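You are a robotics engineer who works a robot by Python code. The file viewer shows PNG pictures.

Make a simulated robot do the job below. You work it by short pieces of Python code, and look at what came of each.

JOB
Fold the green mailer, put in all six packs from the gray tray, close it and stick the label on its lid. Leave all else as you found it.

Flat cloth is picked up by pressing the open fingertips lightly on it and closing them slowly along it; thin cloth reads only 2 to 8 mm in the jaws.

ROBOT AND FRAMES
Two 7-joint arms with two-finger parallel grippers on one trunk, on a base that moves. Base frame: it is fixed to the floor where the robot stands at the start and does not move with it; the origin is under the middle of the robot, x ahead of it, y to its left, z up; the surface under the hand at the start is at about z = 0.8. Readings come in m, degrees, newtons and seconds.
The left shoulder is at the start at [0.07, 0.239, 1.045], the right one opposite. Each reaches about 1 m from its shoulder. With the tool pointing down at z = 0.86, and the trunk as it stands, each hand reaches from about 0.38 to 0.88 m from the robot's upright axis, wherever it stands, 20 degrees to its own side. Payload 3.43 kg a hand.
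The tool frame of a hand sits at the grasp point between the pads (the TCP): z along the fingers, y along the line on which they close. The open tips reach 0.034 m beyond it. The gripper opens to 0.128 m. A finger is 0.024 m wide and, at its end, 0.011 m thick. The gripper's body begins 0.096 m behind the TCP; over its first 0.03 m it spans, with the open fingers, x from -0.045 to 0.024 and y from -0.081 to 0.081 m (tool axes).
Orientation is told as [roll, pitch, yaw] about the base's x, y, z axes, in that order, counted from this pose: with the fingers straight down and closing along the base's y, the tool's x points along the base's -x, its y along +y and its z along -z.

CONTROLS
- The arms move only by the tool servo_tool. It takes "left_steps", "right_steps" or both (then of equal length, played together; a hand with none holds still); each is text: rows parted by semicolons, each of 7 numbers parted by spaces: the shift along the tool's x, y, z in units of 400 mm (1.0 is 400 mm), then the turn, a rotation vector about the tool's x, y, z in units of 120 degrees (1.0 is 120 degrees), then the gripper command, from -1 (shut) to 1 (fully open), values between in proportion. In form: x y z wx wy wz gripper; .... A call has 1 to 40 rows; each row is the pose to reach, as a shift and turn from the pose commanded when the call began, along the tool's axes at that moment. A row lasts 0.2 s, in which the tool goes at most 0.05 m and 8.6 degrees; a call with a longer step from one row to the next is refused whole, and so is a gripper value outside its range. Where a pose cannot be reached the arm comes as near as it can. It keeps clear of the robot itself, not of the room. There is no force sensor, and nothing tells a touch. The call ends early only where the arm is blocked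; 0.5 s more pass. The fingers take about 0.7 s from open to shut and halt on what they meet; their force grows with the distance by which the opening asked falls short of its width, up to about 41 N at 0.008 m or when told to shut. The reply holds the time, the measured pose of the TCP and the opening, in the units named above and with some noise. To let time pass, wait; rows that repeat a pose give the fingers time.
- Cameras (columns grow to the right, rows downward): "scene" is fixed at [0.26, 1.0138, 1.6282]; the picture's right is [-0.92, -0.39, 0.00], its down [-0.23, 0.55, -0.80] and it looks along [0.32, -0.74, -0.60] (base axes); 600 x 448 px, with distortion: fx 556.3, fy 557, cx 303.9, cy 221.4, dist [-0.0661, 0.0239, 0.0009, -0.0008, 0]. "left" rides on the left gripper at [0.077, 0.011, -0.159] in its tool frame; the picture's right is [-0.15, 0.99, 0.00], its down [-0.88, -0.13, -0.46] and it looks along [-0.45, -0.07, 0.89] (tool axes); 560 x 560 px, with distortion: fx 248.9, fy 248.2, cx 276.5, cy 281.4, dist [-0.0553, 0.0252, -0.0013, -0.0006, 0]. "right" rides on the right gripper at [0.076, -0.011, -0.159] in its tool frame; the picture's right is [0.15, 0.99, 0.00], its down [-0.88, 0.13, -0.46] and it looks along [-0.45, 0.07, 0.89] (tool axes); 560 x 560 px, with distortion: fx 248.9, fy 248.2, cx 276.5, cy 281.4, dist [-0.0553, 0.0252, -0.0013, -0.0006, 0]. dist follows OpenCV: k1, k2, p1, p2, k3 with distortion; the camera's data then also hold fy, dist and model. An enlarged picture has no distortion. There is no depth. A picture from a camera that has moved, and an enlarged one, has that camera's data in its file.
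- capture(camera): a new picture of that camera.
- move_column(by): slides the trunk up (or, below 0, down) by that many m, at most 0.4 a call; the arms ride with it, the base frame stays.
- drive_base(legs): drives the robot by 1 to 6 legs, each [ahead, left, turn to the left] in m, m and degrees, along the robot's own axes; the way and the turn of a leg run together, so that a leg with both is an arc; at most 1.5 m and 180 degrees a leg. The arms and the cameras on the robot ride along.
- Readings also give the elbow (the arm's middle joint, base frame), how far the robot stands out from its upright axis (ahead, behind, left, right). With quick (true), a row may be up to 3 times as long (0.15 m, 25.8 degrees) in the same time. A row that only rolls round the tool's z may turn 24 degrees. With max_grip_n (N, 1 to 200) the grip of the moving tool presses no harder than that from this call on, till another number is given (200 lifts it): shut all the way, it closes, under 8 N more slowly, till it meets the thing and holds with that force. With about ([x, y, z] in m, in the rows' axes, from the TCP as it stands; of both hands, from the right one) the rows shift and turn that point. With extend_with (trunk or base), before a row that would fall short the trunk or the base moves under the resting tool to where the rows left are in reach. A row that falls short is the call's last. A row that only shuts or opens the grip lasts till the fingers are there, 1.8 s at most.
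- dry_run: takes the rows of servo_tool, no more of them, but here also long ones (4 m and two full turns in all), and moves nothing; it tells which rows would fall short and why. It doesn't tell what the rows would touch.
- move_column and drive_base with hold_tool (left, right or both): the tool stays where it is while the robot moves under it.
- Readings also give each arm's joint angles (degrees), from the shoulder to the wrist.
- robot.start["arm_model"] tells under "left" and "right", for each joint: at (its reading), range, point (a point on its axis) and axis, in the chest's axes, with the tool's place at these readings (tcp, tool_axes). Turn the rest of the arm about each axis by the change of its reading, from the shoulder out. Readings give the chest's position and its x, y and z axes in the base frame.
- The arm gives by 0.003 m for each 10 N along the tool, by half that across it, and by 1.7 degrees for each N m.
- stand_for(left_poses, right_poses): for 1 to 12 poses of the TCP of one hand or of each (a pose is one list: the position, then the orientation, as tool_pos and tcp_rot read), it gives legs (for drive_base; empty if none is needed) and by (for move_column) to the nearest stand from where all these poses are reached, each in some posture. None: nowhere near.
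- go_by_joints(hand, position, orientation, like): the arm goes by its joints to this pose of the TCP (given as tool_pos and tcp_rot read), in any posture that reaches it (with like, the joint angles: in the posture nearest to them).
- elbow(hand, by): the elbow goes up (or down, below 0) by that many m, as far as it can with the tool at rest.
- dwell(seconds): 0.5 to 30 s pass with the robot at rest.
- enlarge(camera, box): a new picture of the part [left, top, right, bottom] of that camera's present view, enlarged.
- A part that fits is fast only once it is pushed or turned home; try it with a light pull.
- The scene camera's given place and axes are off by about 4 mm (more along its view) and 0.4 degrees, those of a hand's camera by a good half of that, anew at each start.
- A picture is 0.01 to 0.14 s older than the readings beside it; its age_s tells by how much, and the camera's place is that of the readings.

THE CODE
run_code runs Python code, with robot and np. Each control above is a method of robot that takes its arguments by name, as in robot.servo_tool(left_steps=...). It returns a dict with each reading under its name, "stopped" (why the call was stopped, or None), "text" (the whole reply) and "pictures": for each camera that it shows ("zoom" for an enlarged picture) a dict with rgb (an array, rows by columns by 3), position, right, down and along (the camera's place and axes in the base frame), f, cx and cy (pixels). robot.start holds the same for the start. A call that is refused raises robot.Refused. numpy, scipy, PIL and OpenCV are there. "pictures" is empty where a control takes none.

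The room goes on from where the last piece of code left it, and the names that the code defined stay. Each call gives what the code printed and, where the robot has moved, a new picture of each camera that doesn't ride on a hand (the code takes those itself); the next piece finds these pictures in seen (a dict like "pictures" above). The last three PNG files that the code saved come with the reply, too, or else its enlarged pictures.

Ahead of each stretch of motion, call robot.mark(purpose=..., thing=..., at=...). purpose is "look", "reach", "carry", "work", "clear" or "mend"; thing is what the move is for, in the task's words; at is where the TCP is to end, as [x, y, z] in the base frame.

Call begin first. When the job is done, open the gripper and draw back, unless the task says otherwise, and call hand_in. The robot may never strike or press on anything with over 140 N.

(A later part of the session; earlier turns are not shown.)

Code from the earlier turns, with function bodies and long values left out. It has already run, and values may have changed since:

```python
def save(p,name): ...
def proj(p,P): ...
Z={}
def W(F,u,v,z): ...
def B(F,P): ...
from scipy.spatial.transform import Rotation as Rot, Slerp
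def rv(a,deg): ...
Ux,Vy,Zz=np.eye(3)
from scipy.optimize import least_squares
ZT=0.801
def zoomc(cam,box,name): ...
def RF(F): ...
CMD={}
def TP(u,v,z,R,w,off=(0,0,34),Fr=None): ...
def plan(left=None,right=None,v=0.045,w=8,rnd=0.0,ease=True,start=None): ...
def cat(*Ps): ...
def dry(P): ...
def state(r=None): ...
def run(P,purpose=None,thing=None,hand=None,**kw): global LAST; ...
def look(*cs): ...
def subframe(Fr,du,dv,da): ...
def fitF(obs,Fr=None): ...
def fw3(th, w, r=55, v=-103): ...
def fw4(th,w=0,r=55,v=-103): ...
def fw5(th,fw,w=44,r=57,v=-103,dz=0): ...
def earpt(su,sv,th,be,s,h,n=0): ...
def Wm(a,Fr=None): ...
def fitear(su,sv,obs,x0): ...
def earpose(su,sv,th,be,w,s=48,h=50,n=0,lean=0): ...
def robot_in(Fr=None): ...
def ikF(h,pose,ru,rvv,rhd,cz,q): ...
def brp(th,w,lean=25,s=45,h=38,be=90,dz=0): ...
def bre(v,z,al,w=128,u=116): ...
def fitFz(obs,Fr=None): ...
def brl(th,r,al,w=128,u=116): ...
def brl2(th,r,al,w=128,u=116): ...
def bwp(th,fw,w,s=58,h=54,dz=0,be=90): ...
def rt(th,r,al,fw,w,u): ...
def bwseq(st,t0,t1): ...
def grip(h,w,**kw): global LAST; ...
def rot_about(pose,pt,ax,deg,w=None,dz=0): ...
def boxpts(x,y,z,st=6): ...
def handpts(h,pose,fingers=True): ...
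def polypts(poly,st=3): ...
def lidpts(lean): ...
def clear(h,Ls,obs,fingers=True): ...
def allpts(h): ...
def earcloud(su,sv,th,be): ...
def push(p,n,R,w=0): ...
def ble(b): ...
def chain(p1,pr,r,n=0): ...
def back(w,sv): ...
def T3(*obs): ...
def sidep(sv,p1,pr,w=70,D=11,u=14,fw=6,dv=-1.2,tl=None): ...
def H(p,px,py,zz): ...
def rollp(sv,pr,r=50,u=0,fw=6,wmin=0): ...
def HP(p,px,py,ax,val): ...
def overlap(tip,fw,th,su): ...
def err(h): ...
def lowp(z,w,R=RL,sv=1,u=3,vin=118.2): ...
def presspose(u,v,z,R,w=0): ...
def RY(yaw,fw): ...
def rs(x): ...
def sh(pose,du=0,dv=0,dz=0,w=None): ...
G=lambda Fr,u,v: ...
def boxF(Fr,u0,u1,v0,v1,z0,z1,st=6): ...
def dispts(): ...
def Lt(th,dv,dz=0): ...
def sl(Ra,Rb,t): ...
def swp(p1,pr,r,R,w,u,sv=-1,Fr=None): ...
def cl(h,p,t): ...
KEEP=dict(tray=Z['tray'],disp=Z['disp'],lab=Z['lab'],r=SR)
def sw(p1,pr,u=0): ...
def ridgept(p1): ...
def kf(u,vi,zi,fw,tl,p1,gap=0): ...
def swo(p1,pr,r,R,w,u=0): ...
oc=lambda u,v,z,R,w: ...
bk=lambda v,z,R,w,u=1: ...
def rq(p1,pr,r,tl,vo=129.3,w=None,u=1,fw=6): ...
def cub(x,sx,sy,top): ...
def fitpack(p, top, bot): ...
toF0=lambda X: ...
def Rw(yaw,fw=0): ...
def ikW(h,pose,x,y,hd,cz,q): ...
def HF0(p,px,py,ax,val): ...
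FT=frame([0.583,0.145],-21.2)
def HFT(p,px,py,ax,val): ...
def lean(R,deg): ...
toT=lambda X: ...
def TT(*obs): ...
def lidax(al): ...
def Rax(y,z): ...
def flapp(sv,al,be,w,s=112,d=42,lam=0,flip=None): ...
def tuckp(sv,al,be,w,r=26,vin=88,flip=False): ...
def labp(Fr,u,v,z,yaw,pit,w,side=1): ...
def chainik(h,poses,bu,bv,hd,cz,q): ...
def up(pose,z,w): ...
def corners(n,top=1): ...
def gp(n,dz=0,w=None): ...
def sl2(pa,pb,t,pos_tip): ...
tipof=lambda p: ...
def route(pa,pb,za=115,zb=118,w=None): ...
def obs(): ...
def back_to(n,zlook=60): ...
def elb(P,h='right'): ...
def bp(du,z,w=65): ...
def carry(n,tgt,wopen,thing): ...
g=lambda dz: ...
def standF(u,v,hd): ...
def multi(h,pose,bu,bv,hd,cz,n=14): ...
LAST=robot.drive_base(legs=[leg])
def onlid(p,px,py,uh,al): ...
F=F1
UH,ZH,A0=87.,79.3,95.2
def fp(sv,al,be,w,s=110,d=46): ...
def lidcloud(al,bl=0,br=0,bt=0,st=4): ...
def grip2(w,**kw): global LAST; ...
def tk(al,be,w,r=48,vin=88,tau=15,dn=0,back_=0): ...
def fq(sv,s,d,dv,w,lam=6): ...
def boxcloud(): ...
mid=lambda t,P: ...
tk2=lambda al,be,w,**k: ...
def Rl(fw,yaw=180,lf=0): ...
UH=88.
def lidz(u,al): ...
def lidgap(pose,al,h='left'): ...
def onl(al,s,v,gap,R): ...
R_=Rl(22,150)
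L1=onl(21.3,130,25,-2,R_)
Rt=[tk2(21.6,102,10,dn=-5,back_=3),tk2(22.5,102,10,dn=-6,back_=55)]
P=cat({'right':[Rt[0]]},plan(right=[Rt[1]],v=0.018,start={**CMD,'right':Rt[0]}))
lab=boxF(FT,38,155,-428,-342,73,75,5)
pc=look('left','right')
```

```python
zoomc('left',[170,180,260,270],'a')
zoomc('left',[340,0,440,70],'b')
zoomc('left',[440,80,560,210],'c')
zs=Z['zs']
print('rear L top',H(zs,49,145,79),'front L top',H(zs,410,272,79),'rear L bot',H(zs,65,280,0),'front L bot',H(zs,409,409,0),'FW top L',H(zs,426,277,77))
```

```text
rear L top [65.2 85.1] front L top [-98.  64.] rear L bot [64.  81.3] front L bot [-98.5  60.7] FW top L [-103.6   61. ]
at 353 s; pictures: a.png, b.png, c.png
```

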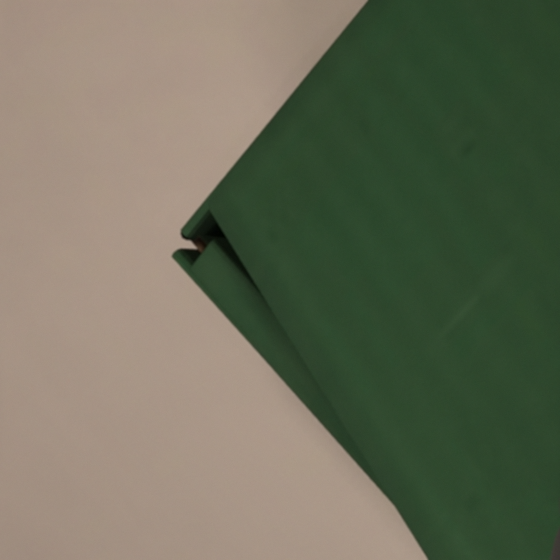

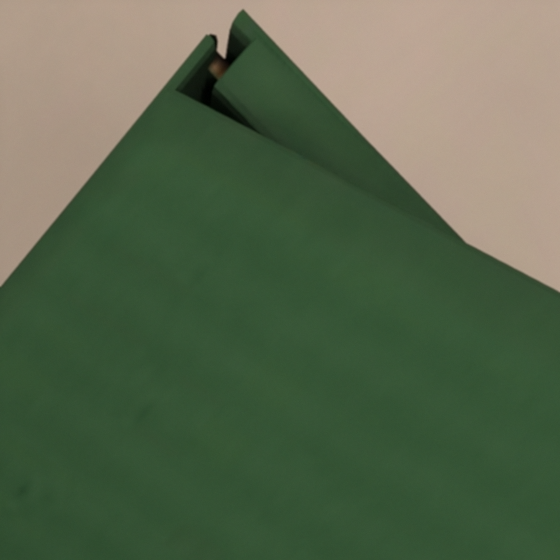

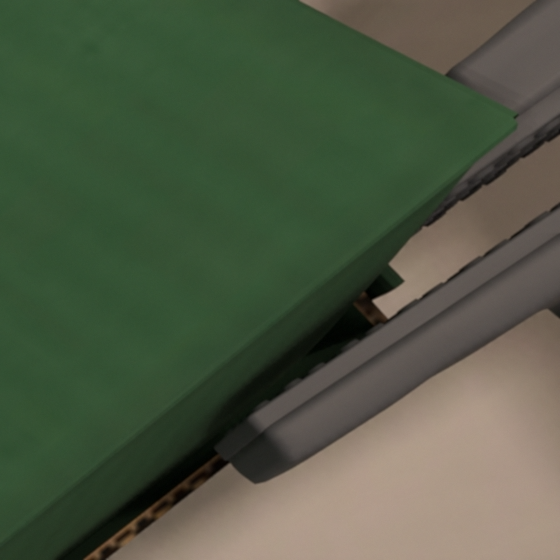

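```python
a,b,c,zl=Z['a'],Z['b'],Z['c'],Z['zl']
print('rearL',H(a,174,254,79),'rearR',H(b,243,11,79),'hingeL',H(a,211,210,81),'hingeR',H(b,178,90,81),'frontR',H(c,402,282,79),'notch',H(zl,292,322,77),H(zl,352,281,77),'FW',H(zl,60,508,77),H(zl,556,117,77))
print('lid corner R',T3((c,516,122),(Z['zr2'],322,68)))
Fold=F
G=fitF([(a,(82.5,128,79),174,254),(b,(82.5,-128,79),243,11),(c,(-82.5,-128,79),402,282)])
G2=fitF([(zs,(82.5,128,79),49,145),(zs,(-82.5,128,79),410,272),(zs,(82.5,128,0),65,280),(zs,(-82.5,128,0),409,409)])
print(G,G2, toT(G['c']))
```

```text
rearL [62.8 86.3] rearR [  99.2 -174.3] hingeL [63.4 74.5] hingeR [  96.4 -160.9] frontR [ -75.3 -194.1] notch [-95.  -50.3] [-94.3 -71.9] FW [-106.6   50.7] [ -86.  -141.4]
lid corner R (array([ -57.1, -168.6,  149. ]), np.float64(4.7))
shift [ -3.  -56.4   7.2] res [ 20.2 -18.5   8.8  29.6 -21.6 -25.9]
shift [ -0.7 -54.2   7.2] res [ 3.1 -2.6  3.4 -1.7 -4.8  1.4 -2.1  2.6]
{'c': array([0.5859, 0.1272, 0.    ]), 'u': array([ 0.9968, -0.08  ,  0.    ]), 'v': array([0.08  , 0.9968, 0.    ]), 'ang': np.float64(-4.588244912979178)} {'c': array([0.5886, 0.1289, 0.    ]), 'u': array([ 0.9968, -0.0801,  0.    ]), 'v': array([0.0801, 0.9968, 0.    ]), 'ang': np.float64(-4.595100389198562)} [  9. -16.]
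at 353 s; pictures: none, as the robot has not moved
```

```python
save(pc['right'],'right.png')
zoomc('right',[400,250,560,400],'rr')
zoomc('right',[240,270,330,360],'rf')
```

```text
at 353 s; pictures: right.png, rr.png, rf.png
```

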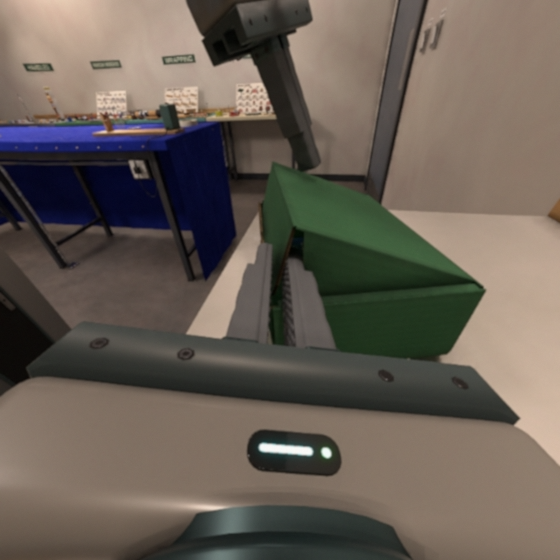

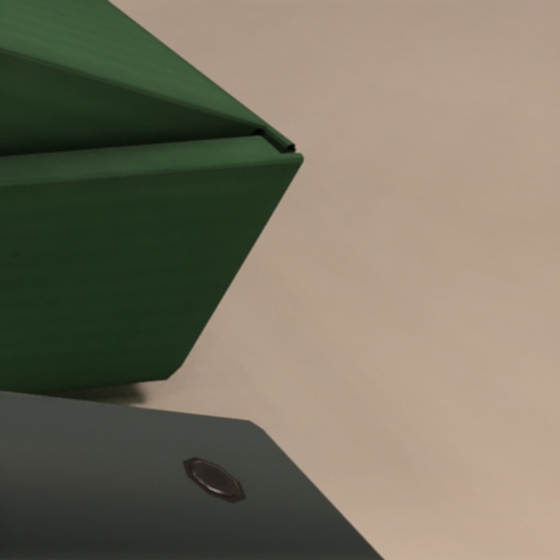

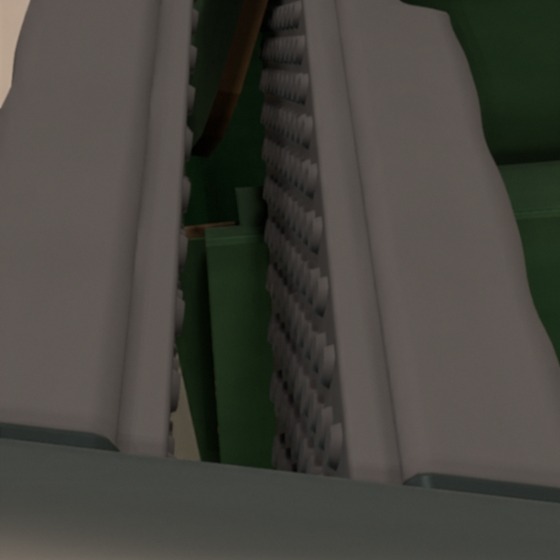

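```python
rr,rf=Z['rr'],Z['rf']
print('rearR',T3((b,243,11),(rr,302,157)),'frontR',T3((c,402,282),(rf,206,234)))
print('hingeR',T3((b,178,90),(rr,259,127)))
print('rearL',T3((a,174,254),(zs,49,145)))
OBS=[(a,(82.5,128,79),174,254),(b,(82.5,-128,79),243,11),(c,(-82.5,-128,79),402,282),(zs,(82.5,128,79),49,145),(zs,(-82.5,128,79),410,272),(zs,(82.5,128,0),65,280),(zs,(-82.5,128,0),409,409),(rr,(82.5,-128,79),302,157),(rf,(-82.5,-128,79),206,234),(rr,(82.5,-128,0),176,378)]
def rs(x):
    Rb=Rot.from_rotvec(np.radians(x[3:6])).as_matrix();o=[]
    for p,q,px,py in OBS:
        X=Rb@np.array(q,float)+x[:3];Xw=W(F,X[0]/1e3,X[1]/1e3,ZT+X[2]/1e3);uv,d=proj(p,Xw);o+=list((uv-[px,py])*d/p['f']*1e3)
    return np.array(o)
s=least_squares(rs,[0,-55,0,0,0,7.]);print(np.round(s.x,1),np.round(s.fun,1))
Rb=Rot.from_rotvec(np.radians(s.x[3:6])).as_matrix()
for q in [(82,128,0),(-82,128,0),(82,-128,0),(-82,-128,0)]: print(q,np.round(Rb@q+s.x[:3],1))
```

```text
rearR (array([  91.7, -166.6,   92.3]), np.float64(1.8)) frontR (array([ -73.2, -184.9,   93.2]), np.float64(4.2))
hingeR (array([  89.9, -154.9,   91.8]), np.float64(5.5))
rearL (array([63.3, 86.2, 80. ]), np.float64(4.2))
[ -5.  -52.7   8.7  -2.5   0.3   6.4] [-1.9  0.2  0.7 -0.4  0.4 -1.6  0.5 -0.   0.2  1.1 -0.5 -0.1  0.   1.2  0.5  0.1  0.1 -0.1 -1.6  0.6]
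(82, 128, 0) [62.2 83.5  2.5]
(-82, 128, 0) [-100.8   65.2    3.8]
(82, -128, 0) [  90.8 -170.7   13.7]
(-82, -128, 0) [ -72.2 -188.9   14.9]
at 353 s; pictures: none, as the robot has not moved
```

```python
F=subframe(Fold,-4.5,-53.5,6.6);UH=82.5
state()
R0=CMD['right'];yax=R0[1][:,1];yF=RF(F).T@yax;print(np.round(yF,2))
out=yF*(-1 if yF[0]>0 else 1)
tz=(tipof(R0)[2]-ZT)*1e3
R1=sh(R0,*(out*4+[0,-3,92.5-tz-out[2]*4]),w=18)
R2=sh(R1,0,-33,0.5);R3=sh(R2,-2,-17,10)
for p in (R1,R2,R3): print(np.round((B(F,tipof(p))-[0,0,ZT])*1e3,1))
lab=boxF(FT,38,155,-428,-342,73,75,5)
clear('right',plan(right=[R1,R2,R3],v=0.005)['right'],dict(box=boxcloud(),D=dispts(),lab=lab))
RL=Rl(18,180,-6)
La=TP(-30,105,150,Rl(20,163,-3),0);Lb=TP(-42,134,130,RL,0);Lc=TP(-48,129,92,RL,0);Ld=TP(-48,128.5,76.5,RL,0)
lc=lidcloud(21.2,90,90,95);LC=np.vstack(list(lc.values()))
PL=plan(left=[La,Lb,Lc],v=0.025,rnd=0.01)
clear('left',PL['left'],dict(lid=LC,box=boxcloud()))
clear('left',[Ld],dict(lid=LC))
dry(cat(PL,plan(left=[Ld],start={**CMD,'left':Lc})))
dry(plan(right=[R1,R2,R3],v=0.01))
```

```text
left tip [-17.4  79.9 137.6] err [-1.7 -0.9  1.5] [ 0.1  0.2 -0.1] w 0.0 [ 100   22 -108  118 -110   77   72]
right tip [-74.3 -81.5 107.4] err [ 2.  -1.4 -0. ] [ 0.2 -0.2 -0. ] w 9.8 [ 40  47 -53  90 -43  62 -76]
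[ 0.98 -0.11 -0.18]
[-80.2 -82.6  92.5]
[ -80.2 -115.6   93. ]
[ -82.2 -132.6  103. ]
right {'box': (1.1, 'fing', 9), 'D': (5.3, 'block', 13), 'lab': (12.5, 'block', 13)}
left {'lid': (0.9, 'fing', 7), 'box': (8.6, 'fing', 7)}
left {'lid': (0.9, 'fing', 0)}
10 rows: every row is in reach
8 rows: every row is in reach
at 353 s; pictures: scene
```

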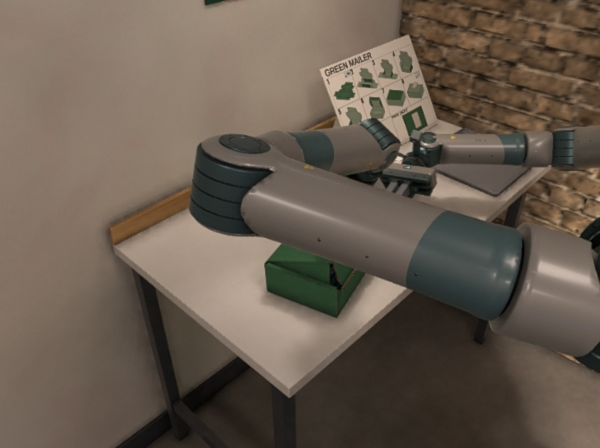

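```python
def yawab(p,u,v,deg,w=None):
    c=W(F,u/1e3,v/1e3,p[0][2]);Rz=rv(Zz,deg);return (c+Rz@(p[0]-c),Rz@p[1],p[2] if w is None else w/1e3)
R1=sh(R0,*(out*5+[0,-3,92.5-tz-out[2]*5]),w=20)
R1b=yawab(R1,-68,-113,-9)
ax=RF(F).T@R1b[1][:,2];ax[2]=0;ax/=np.linalg.norm(ax);print(ax)
R2=sh(R1b,*(-ax*33+[0,0,1]));R3=sh(R2,*(-ax*17+[0,0,12]))
Pq=plan(right=[R1b,R2,R3],v=0.005,w=2,start={**CMD,'right':R1})
clear('right',Pq['right'],dict(box=boxcloud(),D=dispts(),lab=lab))
clear('right',[R1],dict(box=boxcloud(),D=dispts(),lab=lab))
RL=Rl(18,180,-9)
La=TP(-30,108,150,Rl(20,163,-4),0);Lb=TP(-42,136,128,RL,0);Lc=TP(-48,130,90,RL,0)
PL=plan(left=[La,Lb,Lc],v=0.025,rnd=0.01)
clear('left',PL['left'],dict(lid=LC,box=boxcloud()))
n=len(PL['left']);print(n)
Rr=plan(right=[(R1[0],R1[1],R1[2])],v=0.006)['right'];print(len(Rr))
Rr=[(p[0],p[1],w) for p,w in zip(Rr,[0.010,0.015]+[0.020]*9)]
P={'left':PL['left'],'right':Rr+[Rr[-1]]*(n-len(Rr))}
dry(P);dry({'right':[R1]+Pq['right']})
run(P,'mend','green mailer',hand='left')
pc=look('left','right')
zoomc('scene',[255,235,375,325],'zs')
zoomc('right',[230,210,340,350],'zr2')
save(pc['left'],'left.png')
```

```text
[0.2314 0.9728 0.    ]
right {'box': (0.9, 'fing', 8), 'D': (19.2, 'wrist', 0), 'lab': (21.2, 'body', 10)}
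right {'box': (3.8, 'fing', 0), 'D': (18.4, 'wrist', 0), 'lab': (18.3, 'wrist', 0)}
left {'lid': (3.5, 'fing', 7), 'box': (6.9, 'fing', 7)}
8
4
8 rows: every row is in reach
18 rows: every row is in reach
left tip [-50.1 129.2  91.2] err [-2.2 -0.9  1.2] [ 0.2 -0.1 -0.1] w 0.0 [  92   34 -106  126 -118   74  109]
right tip [-79.9 -83.8  94.4] err [ 1.3 -1.3  1.7] [ 0.3 -0.1 -0. ] w 19.7 [ 40  48 -54  90 -42  62 -79]
at 355 s; pictures: scene, zs.png, zr2.png, left.png
```

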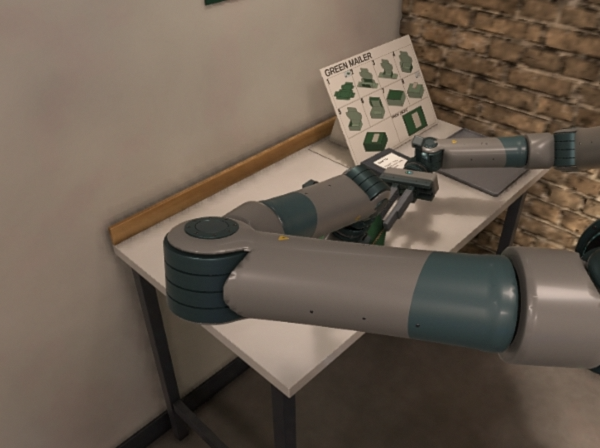

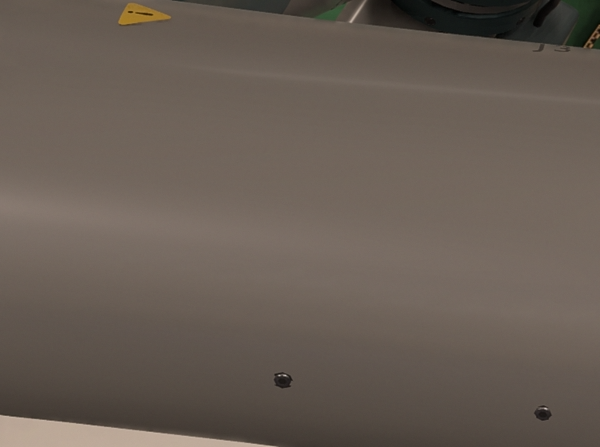

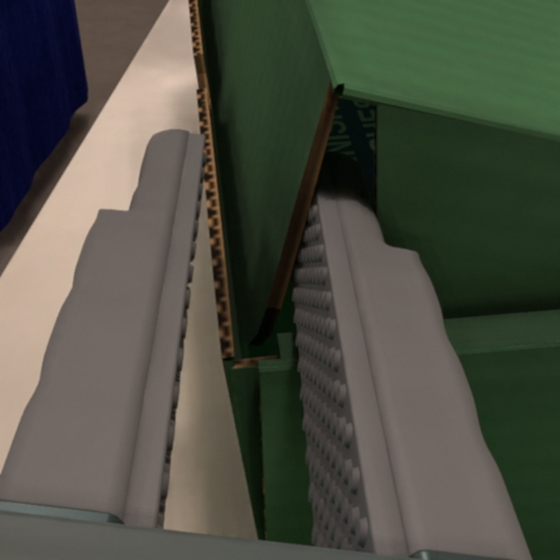

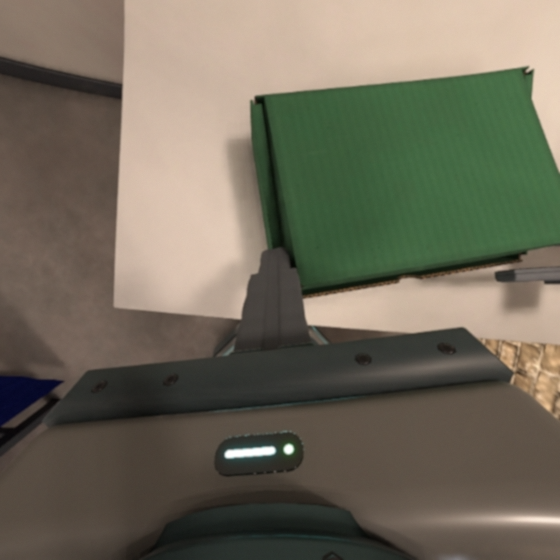

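```python
zoomc('left',[225,190,335,300],'a')
zoomc('left',[235,80,295,140],'b')
zoomc('left',[480,40,560,120],'c')
```

```text
at 355 s; pictures: a.png, b.png, c.png
```

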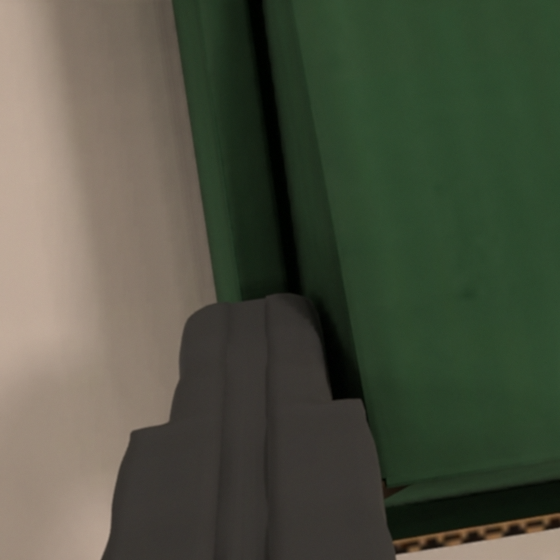

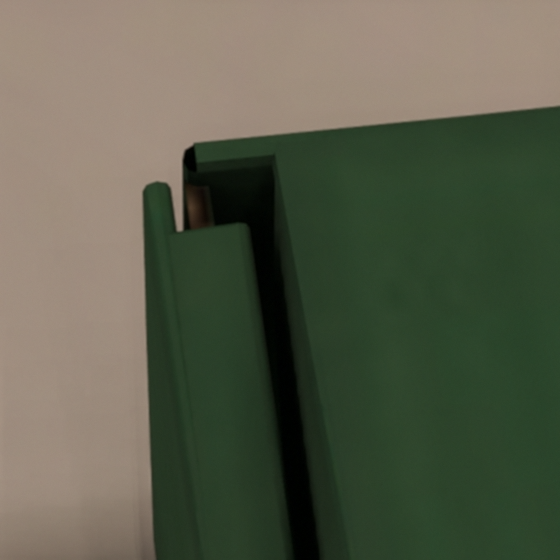

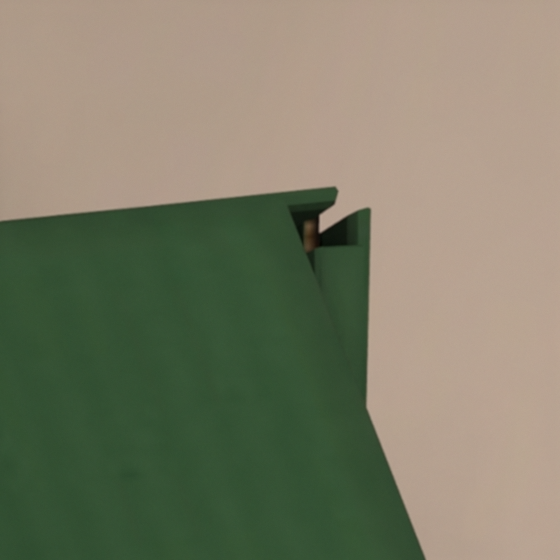

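```python
a,b,c=Z['a'],Z['b'],Z['c']
print('rearL',H(b,153,184,80),'rearR',H(c,369,209,80),'ridge',H(a,238,290,80),H(a,284,285,80),'hinge',H(b,275,156,81),H(c,289,207,81))
Ld=TP(-48,128.5,76.5,RL,0)
run(plan(left=[Ld],v=0.008),'mend','green mailer',hand='left')
```

```text
rearL [ 82.1 129.3] rearR [  84.  -129.2] ridge [-39.2 130.2] [-39.5 122.1] hinge [ 82.9 118.1] [  84.6 -116.3]
left tip [-49.9 128.6  82.8] err [-1.9  0.1  6.3] [ 0.2 -0.1 -0.2] w 0.0 [  91   34 -106  126 -119   74  109]
right tip [-80.3 -83.3  94.5] err [ 0.8 -0.9  1.8] [ 0.3 -0.1 -0. ] w 19.9 [ 40  48 -54  90 -42  62 -79]
at 356 s; pictures: scene
```

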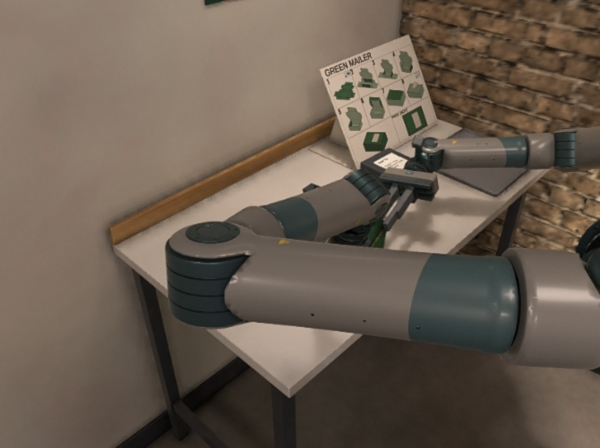

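```python
R2m=yawab(R1,-68,-113,-7);R2m=sh(R2m,*(-ax*6))
P=plan(right=[R2m,R2,R3],v=0.011,w=3.5,rnd=0.004)
print(len(P['right']));clear('right',P['right'],dict(box=boxcloud(),D=dispts(),lab=lab))
run(P,'mend','green mailer tuck flap',hand='right')
pc=look('left','right')
zoomc('right',[200,140,440,380],'zr2')
```

```text
8
right {'box': (1.1, 'fing', 3), 'D': (20.6, 'wrist', 0), 'lab': (21.6, 'body', 4)}
left tip [-49.7 125.5  81.5] err [-1.7 -2.7  5. ] [-0.3 -0.  -0.3] w 0.0 [  91   34 -106  126 -119   73  109]
right tip [ -87.3 -131.2  105.1] err [ 0.4 -1.7 -0.4] [-0.   0.1 -0.1] w 19.7 [ 35  55 -50  96 -40  54 -78]
at 358 s; pictures: scene, left.png, right.png, zr2.png
```

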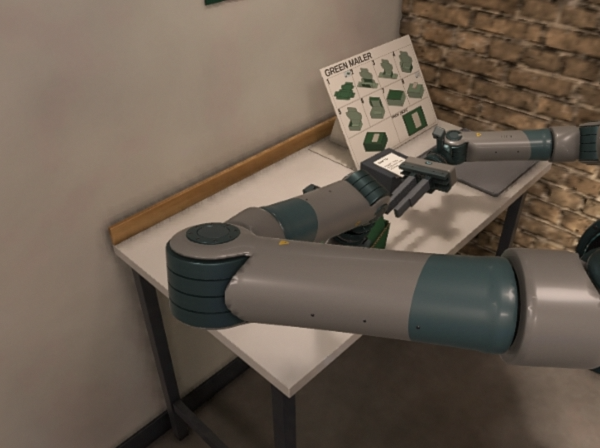

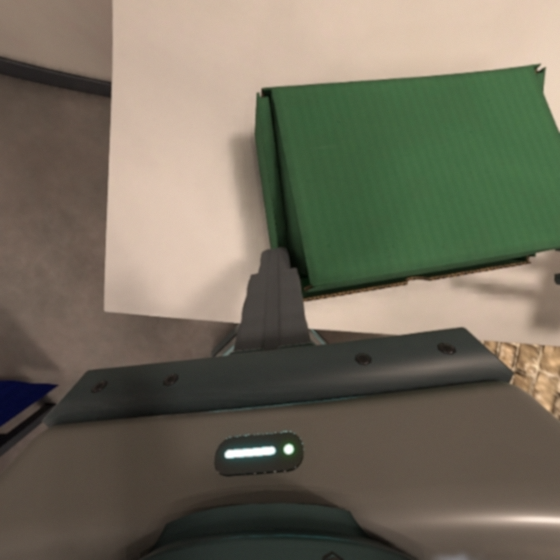

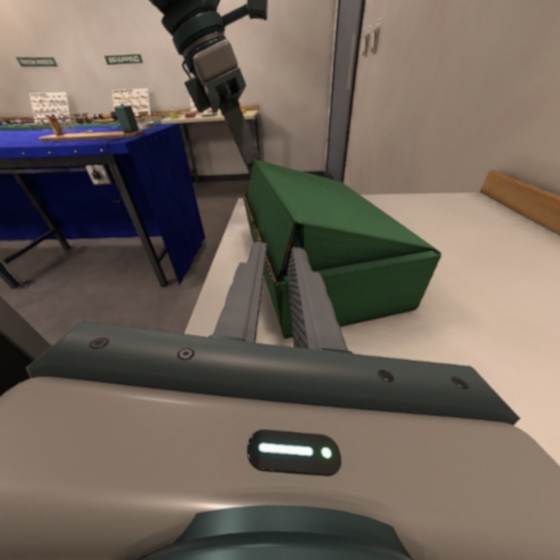

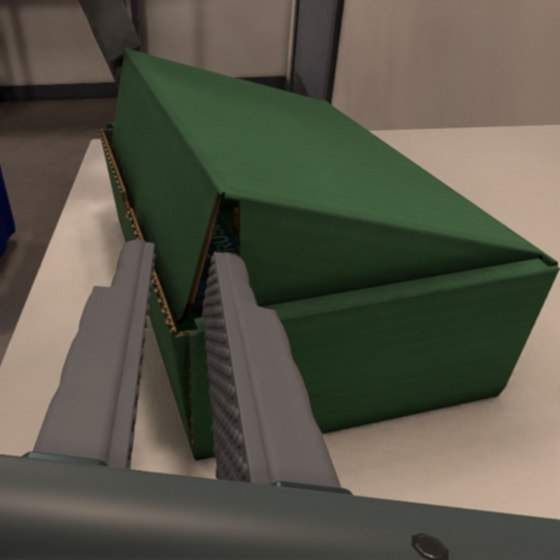

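```python
zoomc('left',[235,70,295,130],'b')
zoomc('left',[480,40,560,120],'c')
zoomc('left',[270,220,560,330],'a')
```

```text
at 358 s; pictures: b.png, c.png, a.png
```

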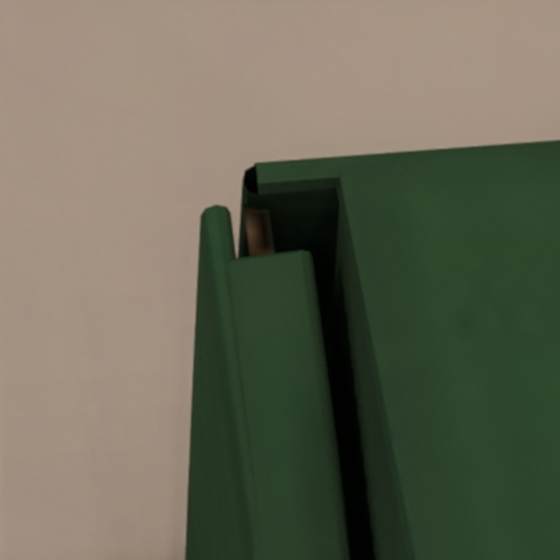

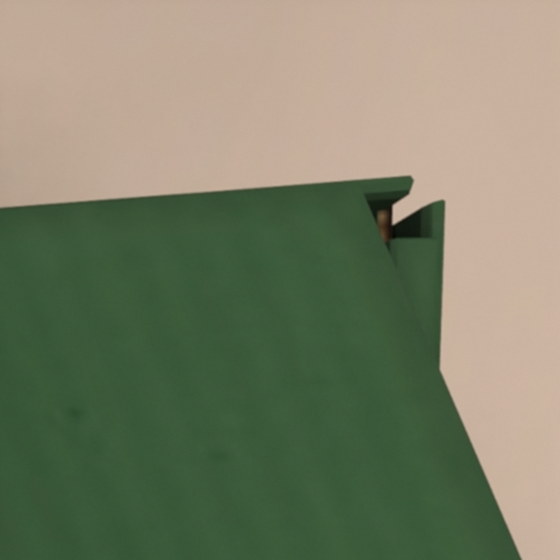

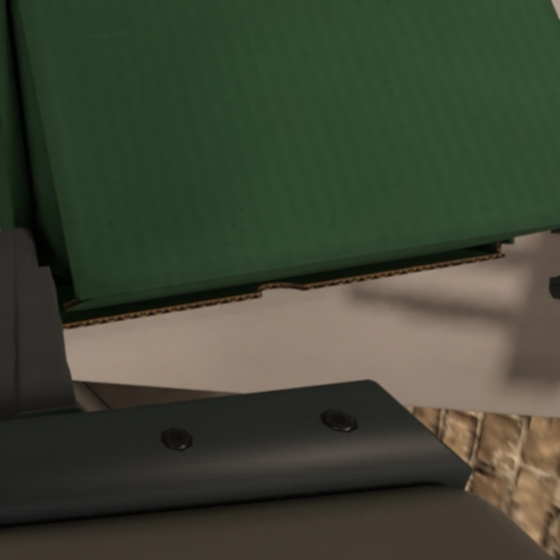

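```python
a,b,c=Z['a'],Z['b'],Z['c']
print('rearL',H(b,212,208,80),'rearR',H(c,443,201,80),'hinge',H(b,338,179,81),H(c,365,194,81),'FW',H(a,66,325,77),H(a,500,256,77),'notch',H(a,260,295,77),H(a,305,288,77))
print('lid front L',T3((a,78,303),(Z['zr2'],126,48)))
F1=F
F=fitF([(b,(82.5,129,80),212,208),(c,(82.5,-129,80),443,201)])
state()
```

```text
rearL [ 84.2 119.2] rearR [  81.2 -137.3] hinge [ 85.  108.1] [  82.3 -124.7] FW [-88.4 103.8] [ -92.5 -130.7] notch [-90.5   4.6] [-91.  -19.7]
lid front L (array([-64.8, 109.3, 132.2]), np.float64(8.1))
shift [ 0.1 -8.4 -0.7] res [-4.5  0.6  7.5  0.2]
left tip [-51.4 133.3  81.5] err [-1.7 -2.7  5. ] [-0.3 -0.  -0.3] w 0.0 [  91   34 -106  126 -119   73  109]
right tip [ -86.  -123.8  105.1] err [ 0.4 -1.7 -0.4] [-0.   0.1 -0.1] w 19.7 [ 35  55 -50  96 -40  54 -78]
at 358 s; pictures: none, as the robot has not moved
```

```python
RL2=Rl(16,168,0)
Lu=TP(-50,142,125,RL,0);Lv=TP(-44,130,156,Rl(18,177,-7),0)
L0=onl(20.5,122,35,7,RL2)
arc=[onl(al,122,30,g,RL2) for al,g in ((20.5,0),(15,-0.5),(10,-1),(5,-1.5),(0,-3))]
for p in [L0]+arc: print(np.round((B(F,tipof(p))-[0,0,ZT])*1e3,1))
P1=plan(left=[Lu,Lv,sh(L0,0,15,8),L0],v=0.03,rnd=0.012)
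LC=np.vstack(list(lidcloud(21,90,90,95).values()))
clear('left',P1['left'],dict(lid=LC,R=allpts('right')))
P=cat(P1,plan(left=arc,v=0.009,start={**CMD,'left':L0}))
dry(P)
run(P,'work','green mailer lid',hand='left')
pc=look('left','right')
zoomc('right',[200,140,460,360],'zr2')
```

```text
[-25.9  35.  137.8]
[-28.3  30.  131.2]
[-33.2  30.  118.8]
[-36.5  30.  107. ]
[-38.6  30.   94.9]
[-39.5  30.   81.7]
left {'lid': (7.6, 'fing', 7), 'R': (151.1, 'body', 7)}
16 rows: every row is in reach
left tip [-40.   29.5  82.4] err [-0.6 -0.7  0.7] [ 0.3 -0.1  0.3] w 0.0 [  93   13 -106  108 -108   79   95]
right tip [ -86.5 -122.6  104.6] err [ 0.  -0.5 -0.9] [-0.1  0.2 -0.1] w 19.7 [ 34  55 -50  96 -40  54 -78]
at 362 s; pictures: scene, left.png, right.png, zr2.png
```

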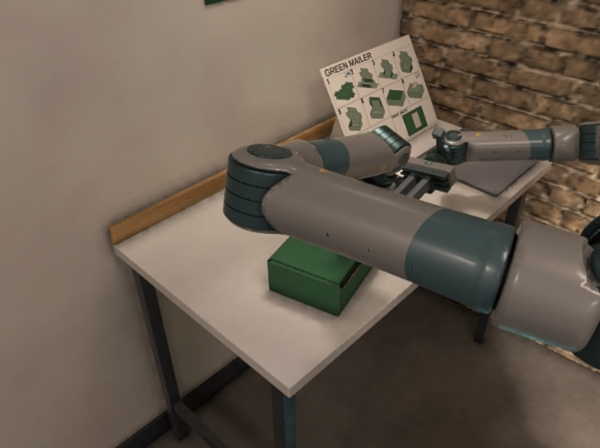

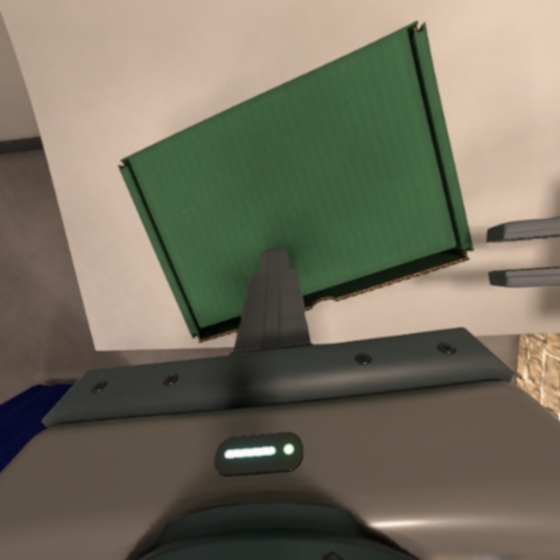

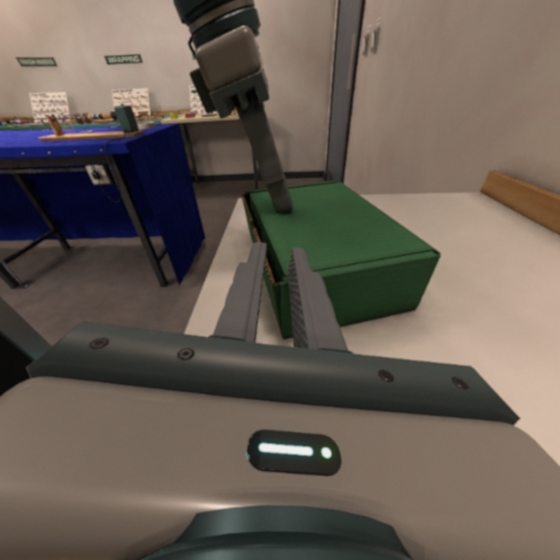

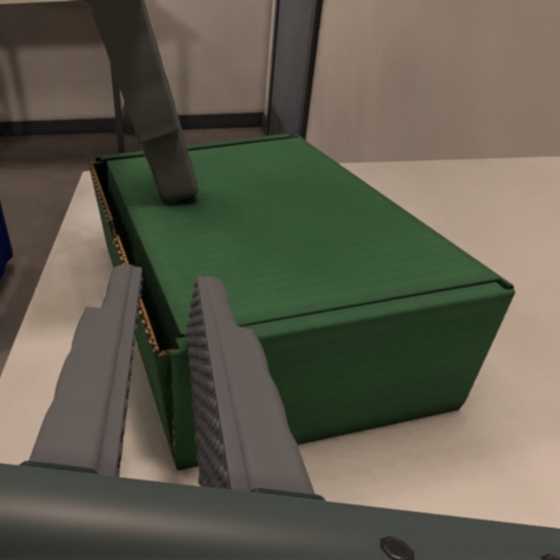

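```python
zoomc('right',[250,255,330,345],'rf')
zoomc('left',[430,215,500,285],'c')
zoomc('scene',[255,235,375,325],'zs')
```

```text
at 362 s; pictures: rf.png, c.png, zs.png
```

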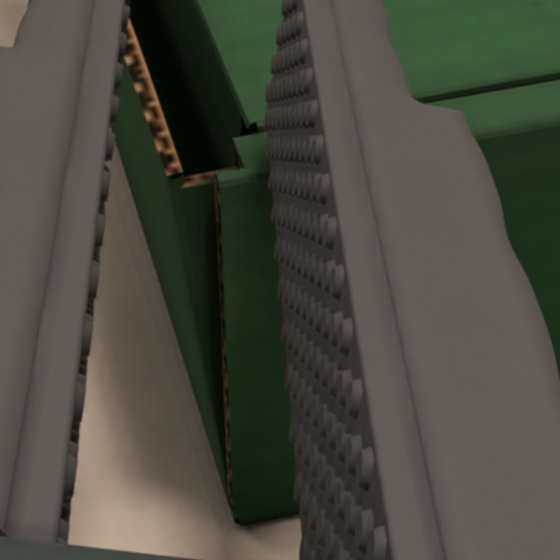

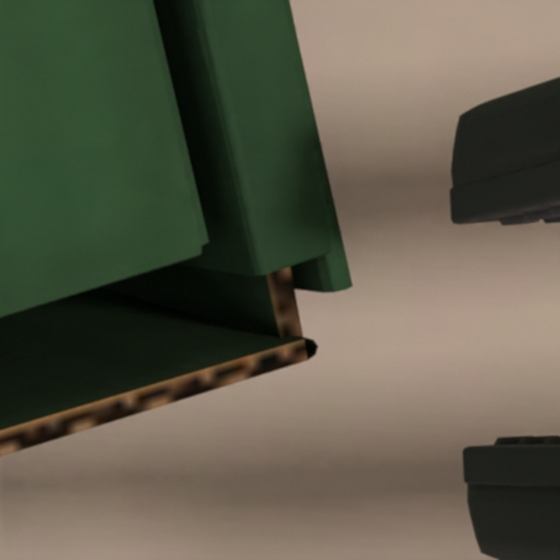

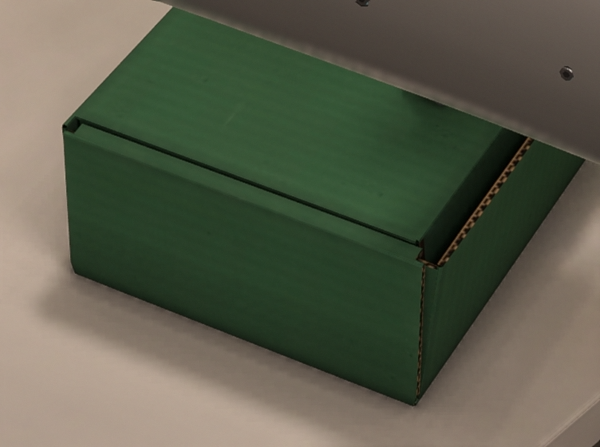

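```python
rf,c,zs=Z['rf'],Z['c'],Z['zs']
print('side wall top front',T3((rf,219,176),(c,350,287)))
print('ridge inner front',T3((rf,236,139),(c,260,274)))
print('FW top corner',T3((rf,178,180),(c,308,348)))
print('lid corner',T3((rf,245,122),(c,204,250)))
print('side wall bottom front',HP(rf,236,521,2,0))
print('rear R',T3((Z['zr2'],513,290),(pc['left'],425,24)))
print('scene: side top front',H(zs,421,263,79),'FW top',H(zs,438,266,77),'lid',H(zs,421,241,79),'bot',H(zs,416,404,0),'rear',H(zs,63,127,79),H(zs,75,272,0))
zoomc('scene',[345,95,445,170],'card2')
save(Z['card'],'card.png')
```

```text
side wall top front (array([ -86. , -124.5,   80.9]), np.float64(1.8))
ridge inner front (array([ -81.7, -116.7,   80.8]), np.float64(3.3))
FW top corner (array([ -91.5, -120.9,   78.6]), np.float64(3.7))
lid corner (array([ -78.4, -112.4,   79.9]), np.float64(4.2))
side wall bottom front [ -85.  -121.8    0. ]
rear R (array([  78.6, -124.6,   80. ]), np.float64(1.3))
scene: side top front [-82.6 128.3] FW top [-88.4 124.6] lid [-77.1 116.9] bot [-83.2 127.8] rear [ 84.4 126.6] [ 80.6 129. ]
at 362 s; pictures: card2.png, card.png
```

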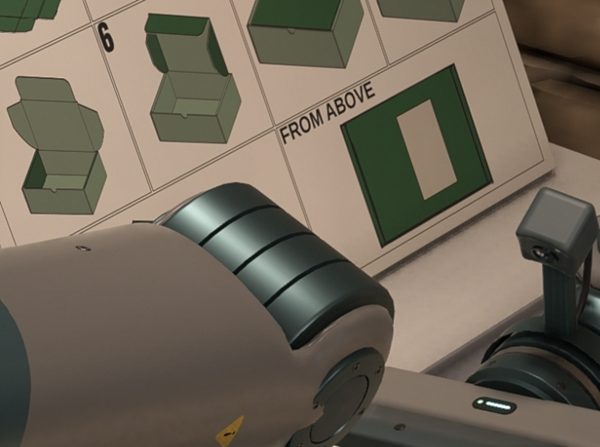

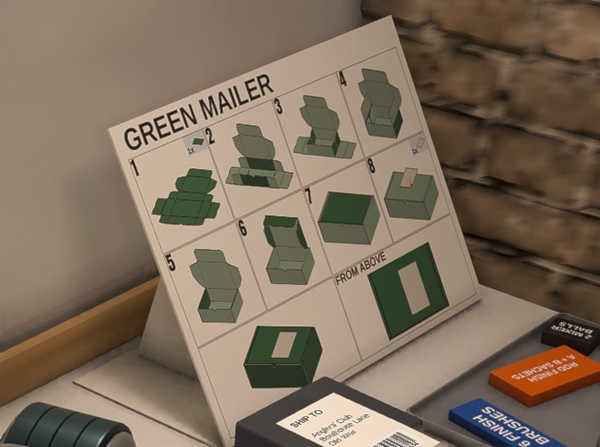

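```python
Rc=CMD['right'];Rn=RF(F).T@rv(Zz,-14)@Rc[1];print(np.round(Rn,2))
def frontp(umax,v,z,R,w=0):
    p=TP(-100,v,z,R,w);Q=handpts('right',p)['fing'];Q=Q[(Q[:,1]>-128)&(Q[:,2]<80)];return sh(p,umax-Q[:,0].max())
N0=TP(-113,-122,100,RF(F).T@rv(Zz,-5)@Rc[1],10)
N1=frontp(-99,-55,63,Rn);N2=frontp(-84,-50,63,Rn)
for p in (N1,N2): print(np.round((B(F,tipof(p))-[0,0,ZT])*1e3,1))
BC=np.vstack([boxF(F,-86,82,-128,128,0,80,4),boxF(F,-93,-90,-123,123,60,78,3)])
P=plan(right=[N0,N1],v=0.025,rnd=0.015)
tab=boxF(FT,-178,100,-700,200,-30,0,10)
clear('right',P['right'],dict(box=BC,D=dispts(),lab=lab,L=allpts('left'),tab=tab))
clear('right',[N2],dict(box=boxF(F,-80,82,-128,128,0,80,4),D=dispts(),lab=lab,L=allpts('left'),tab=tab),fingers=False)
dry(cat(P,plan(right=[N2],v=0.006,start={**CMD,'right':N1})))
```

```text
[[ 0.26  0.86  0.44]
 [ 0.1  -0.48  0.87]
 [ 0.96 -0.18 -0.2 ]]
[-111.5  -55.    63. ]
[-96.5 -50.   63. ]
right {'box': (5.8, 'fing', 4), 'D': (30.4, 'body', 0), 'lab': (34.2, 'body', 0), 'L': (90.3, 'fing', 5), 'tab': (24.5, 'block', 5)}
right {'box': (65.7, 'body', 0), 'D': (76.4, 'body', 0), 'lab': (84.8, 'body', 0), 'L': (141.3, 'body', 0), 'tab': (24.5, 'block', 0)}
10 rows: every row is in reach
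at 362 s; pictures: scene
```

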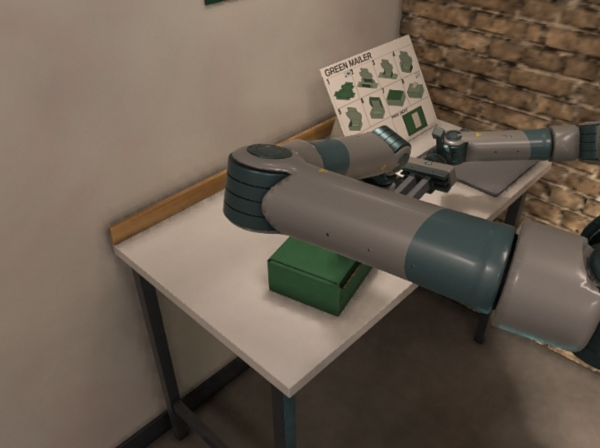

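```python
elb(P['right'])
Lp=sh(CMD['left'],0,0,-6.5)
P=plan(left=[Lp],right=[N0,N1],v=0.025,rnd=0.015)
run(P,'work','green mailer lid',hand='left')
pc=look('left','right')
zoomc('scene',[255,235,375,325],'zs')
```

```text
elbow v min -618.0 margin 33 err 0.0
left tip [-41.5  29.4  78.6] err [-2.  -0.6  3.4] [0.1 0.  0.1] w 0.0 [  92   13 -106  108 -108   79   95]
right tip [-110.6  -54.9   60.6] err [ 0.9  0.1 -2.6] [ 0.3  0.1 -0.1] w 0.0 [ 24  55 -54 111 -48  25 -74]
at 363 s; pictures: scene, left.png, right.png, zs.png
```

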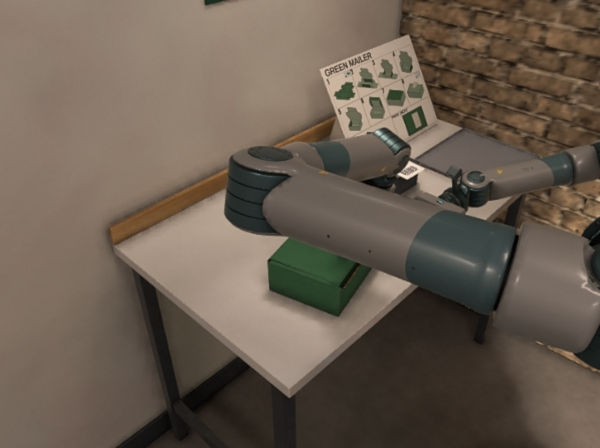

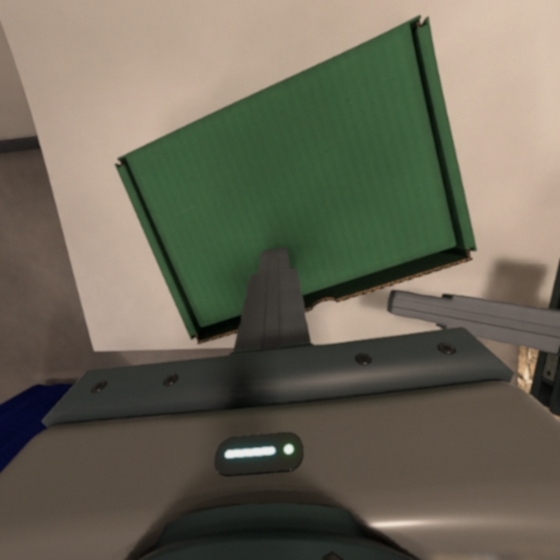

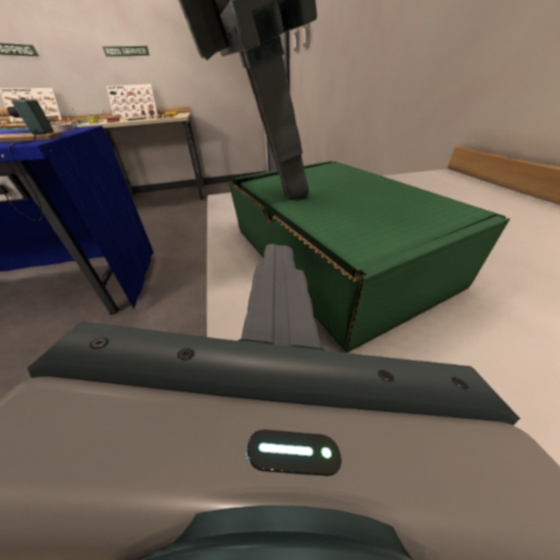

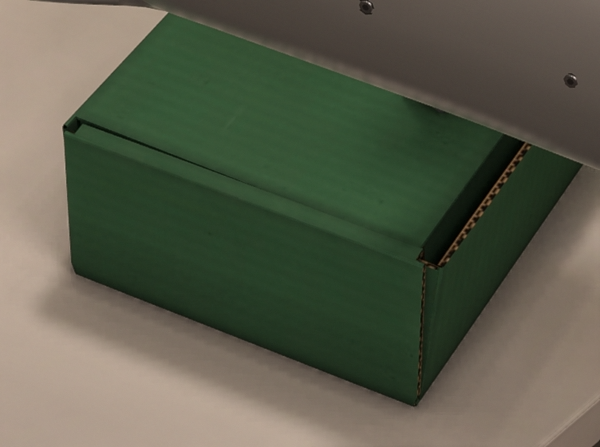

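```python
P=plan(left=[sh(CMD['left'],0,0,-2)],right=[sh(N2,-0.5,0,1.5)],v=0.005)
run(P,'mend','green mailer front wall',hand='right')
pc=look('left','right')
zoomc('left',[330,200,510,340],'c')
zoomc('scene',[255,235,375,325],'zs')
```

```text
left tip [-41.5  29.4  78.5] err [-2.1 -0.7  5.3] [ 0.3 -0.1  0.1] w 0.0 [  92   13 -106  107 -108   79   95]
right tip [-97.8 -52.   63.1] err [-0.7 -2.  -1.5] [ 0.2  0.2 -0.1] w 0.0 [ 26  54 -55 110 -48  25 -73]
at 365 s; pictures: scene, right.png, c.png, zs.png
```

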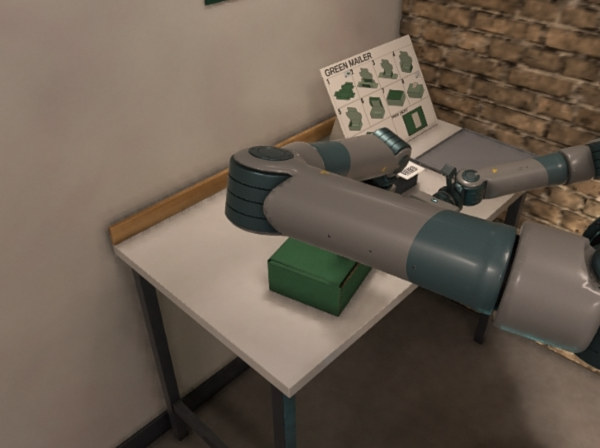

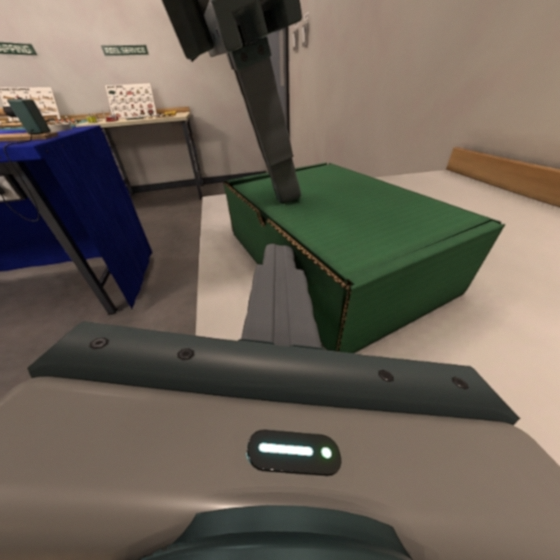

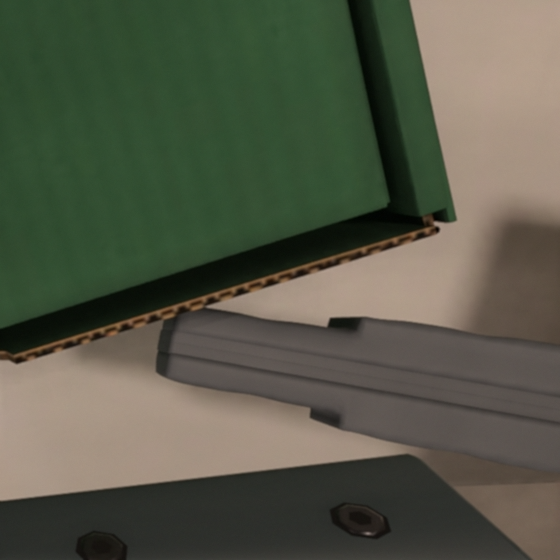

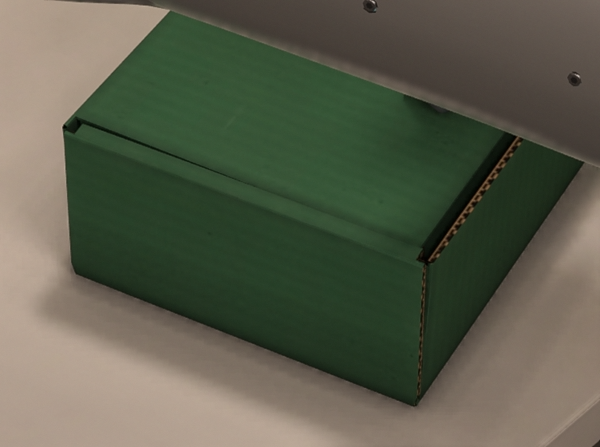

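```python
for k in ['lab','lab2','disp']: save(KEEP[k],'k_'+k+'.png')
print(toT(F['c']),F['ang'],LAST['robot x, y, heading'],LAST['chest position'])
```

```text
[ 10. -21.] -5.862586442044166 [-0.0104, 0.3148, -14.6] [-0.009, 0.3074, 1.2233]
at 365 s; pictures: k_lab.png, k_lab2.png, k_disp.png
```

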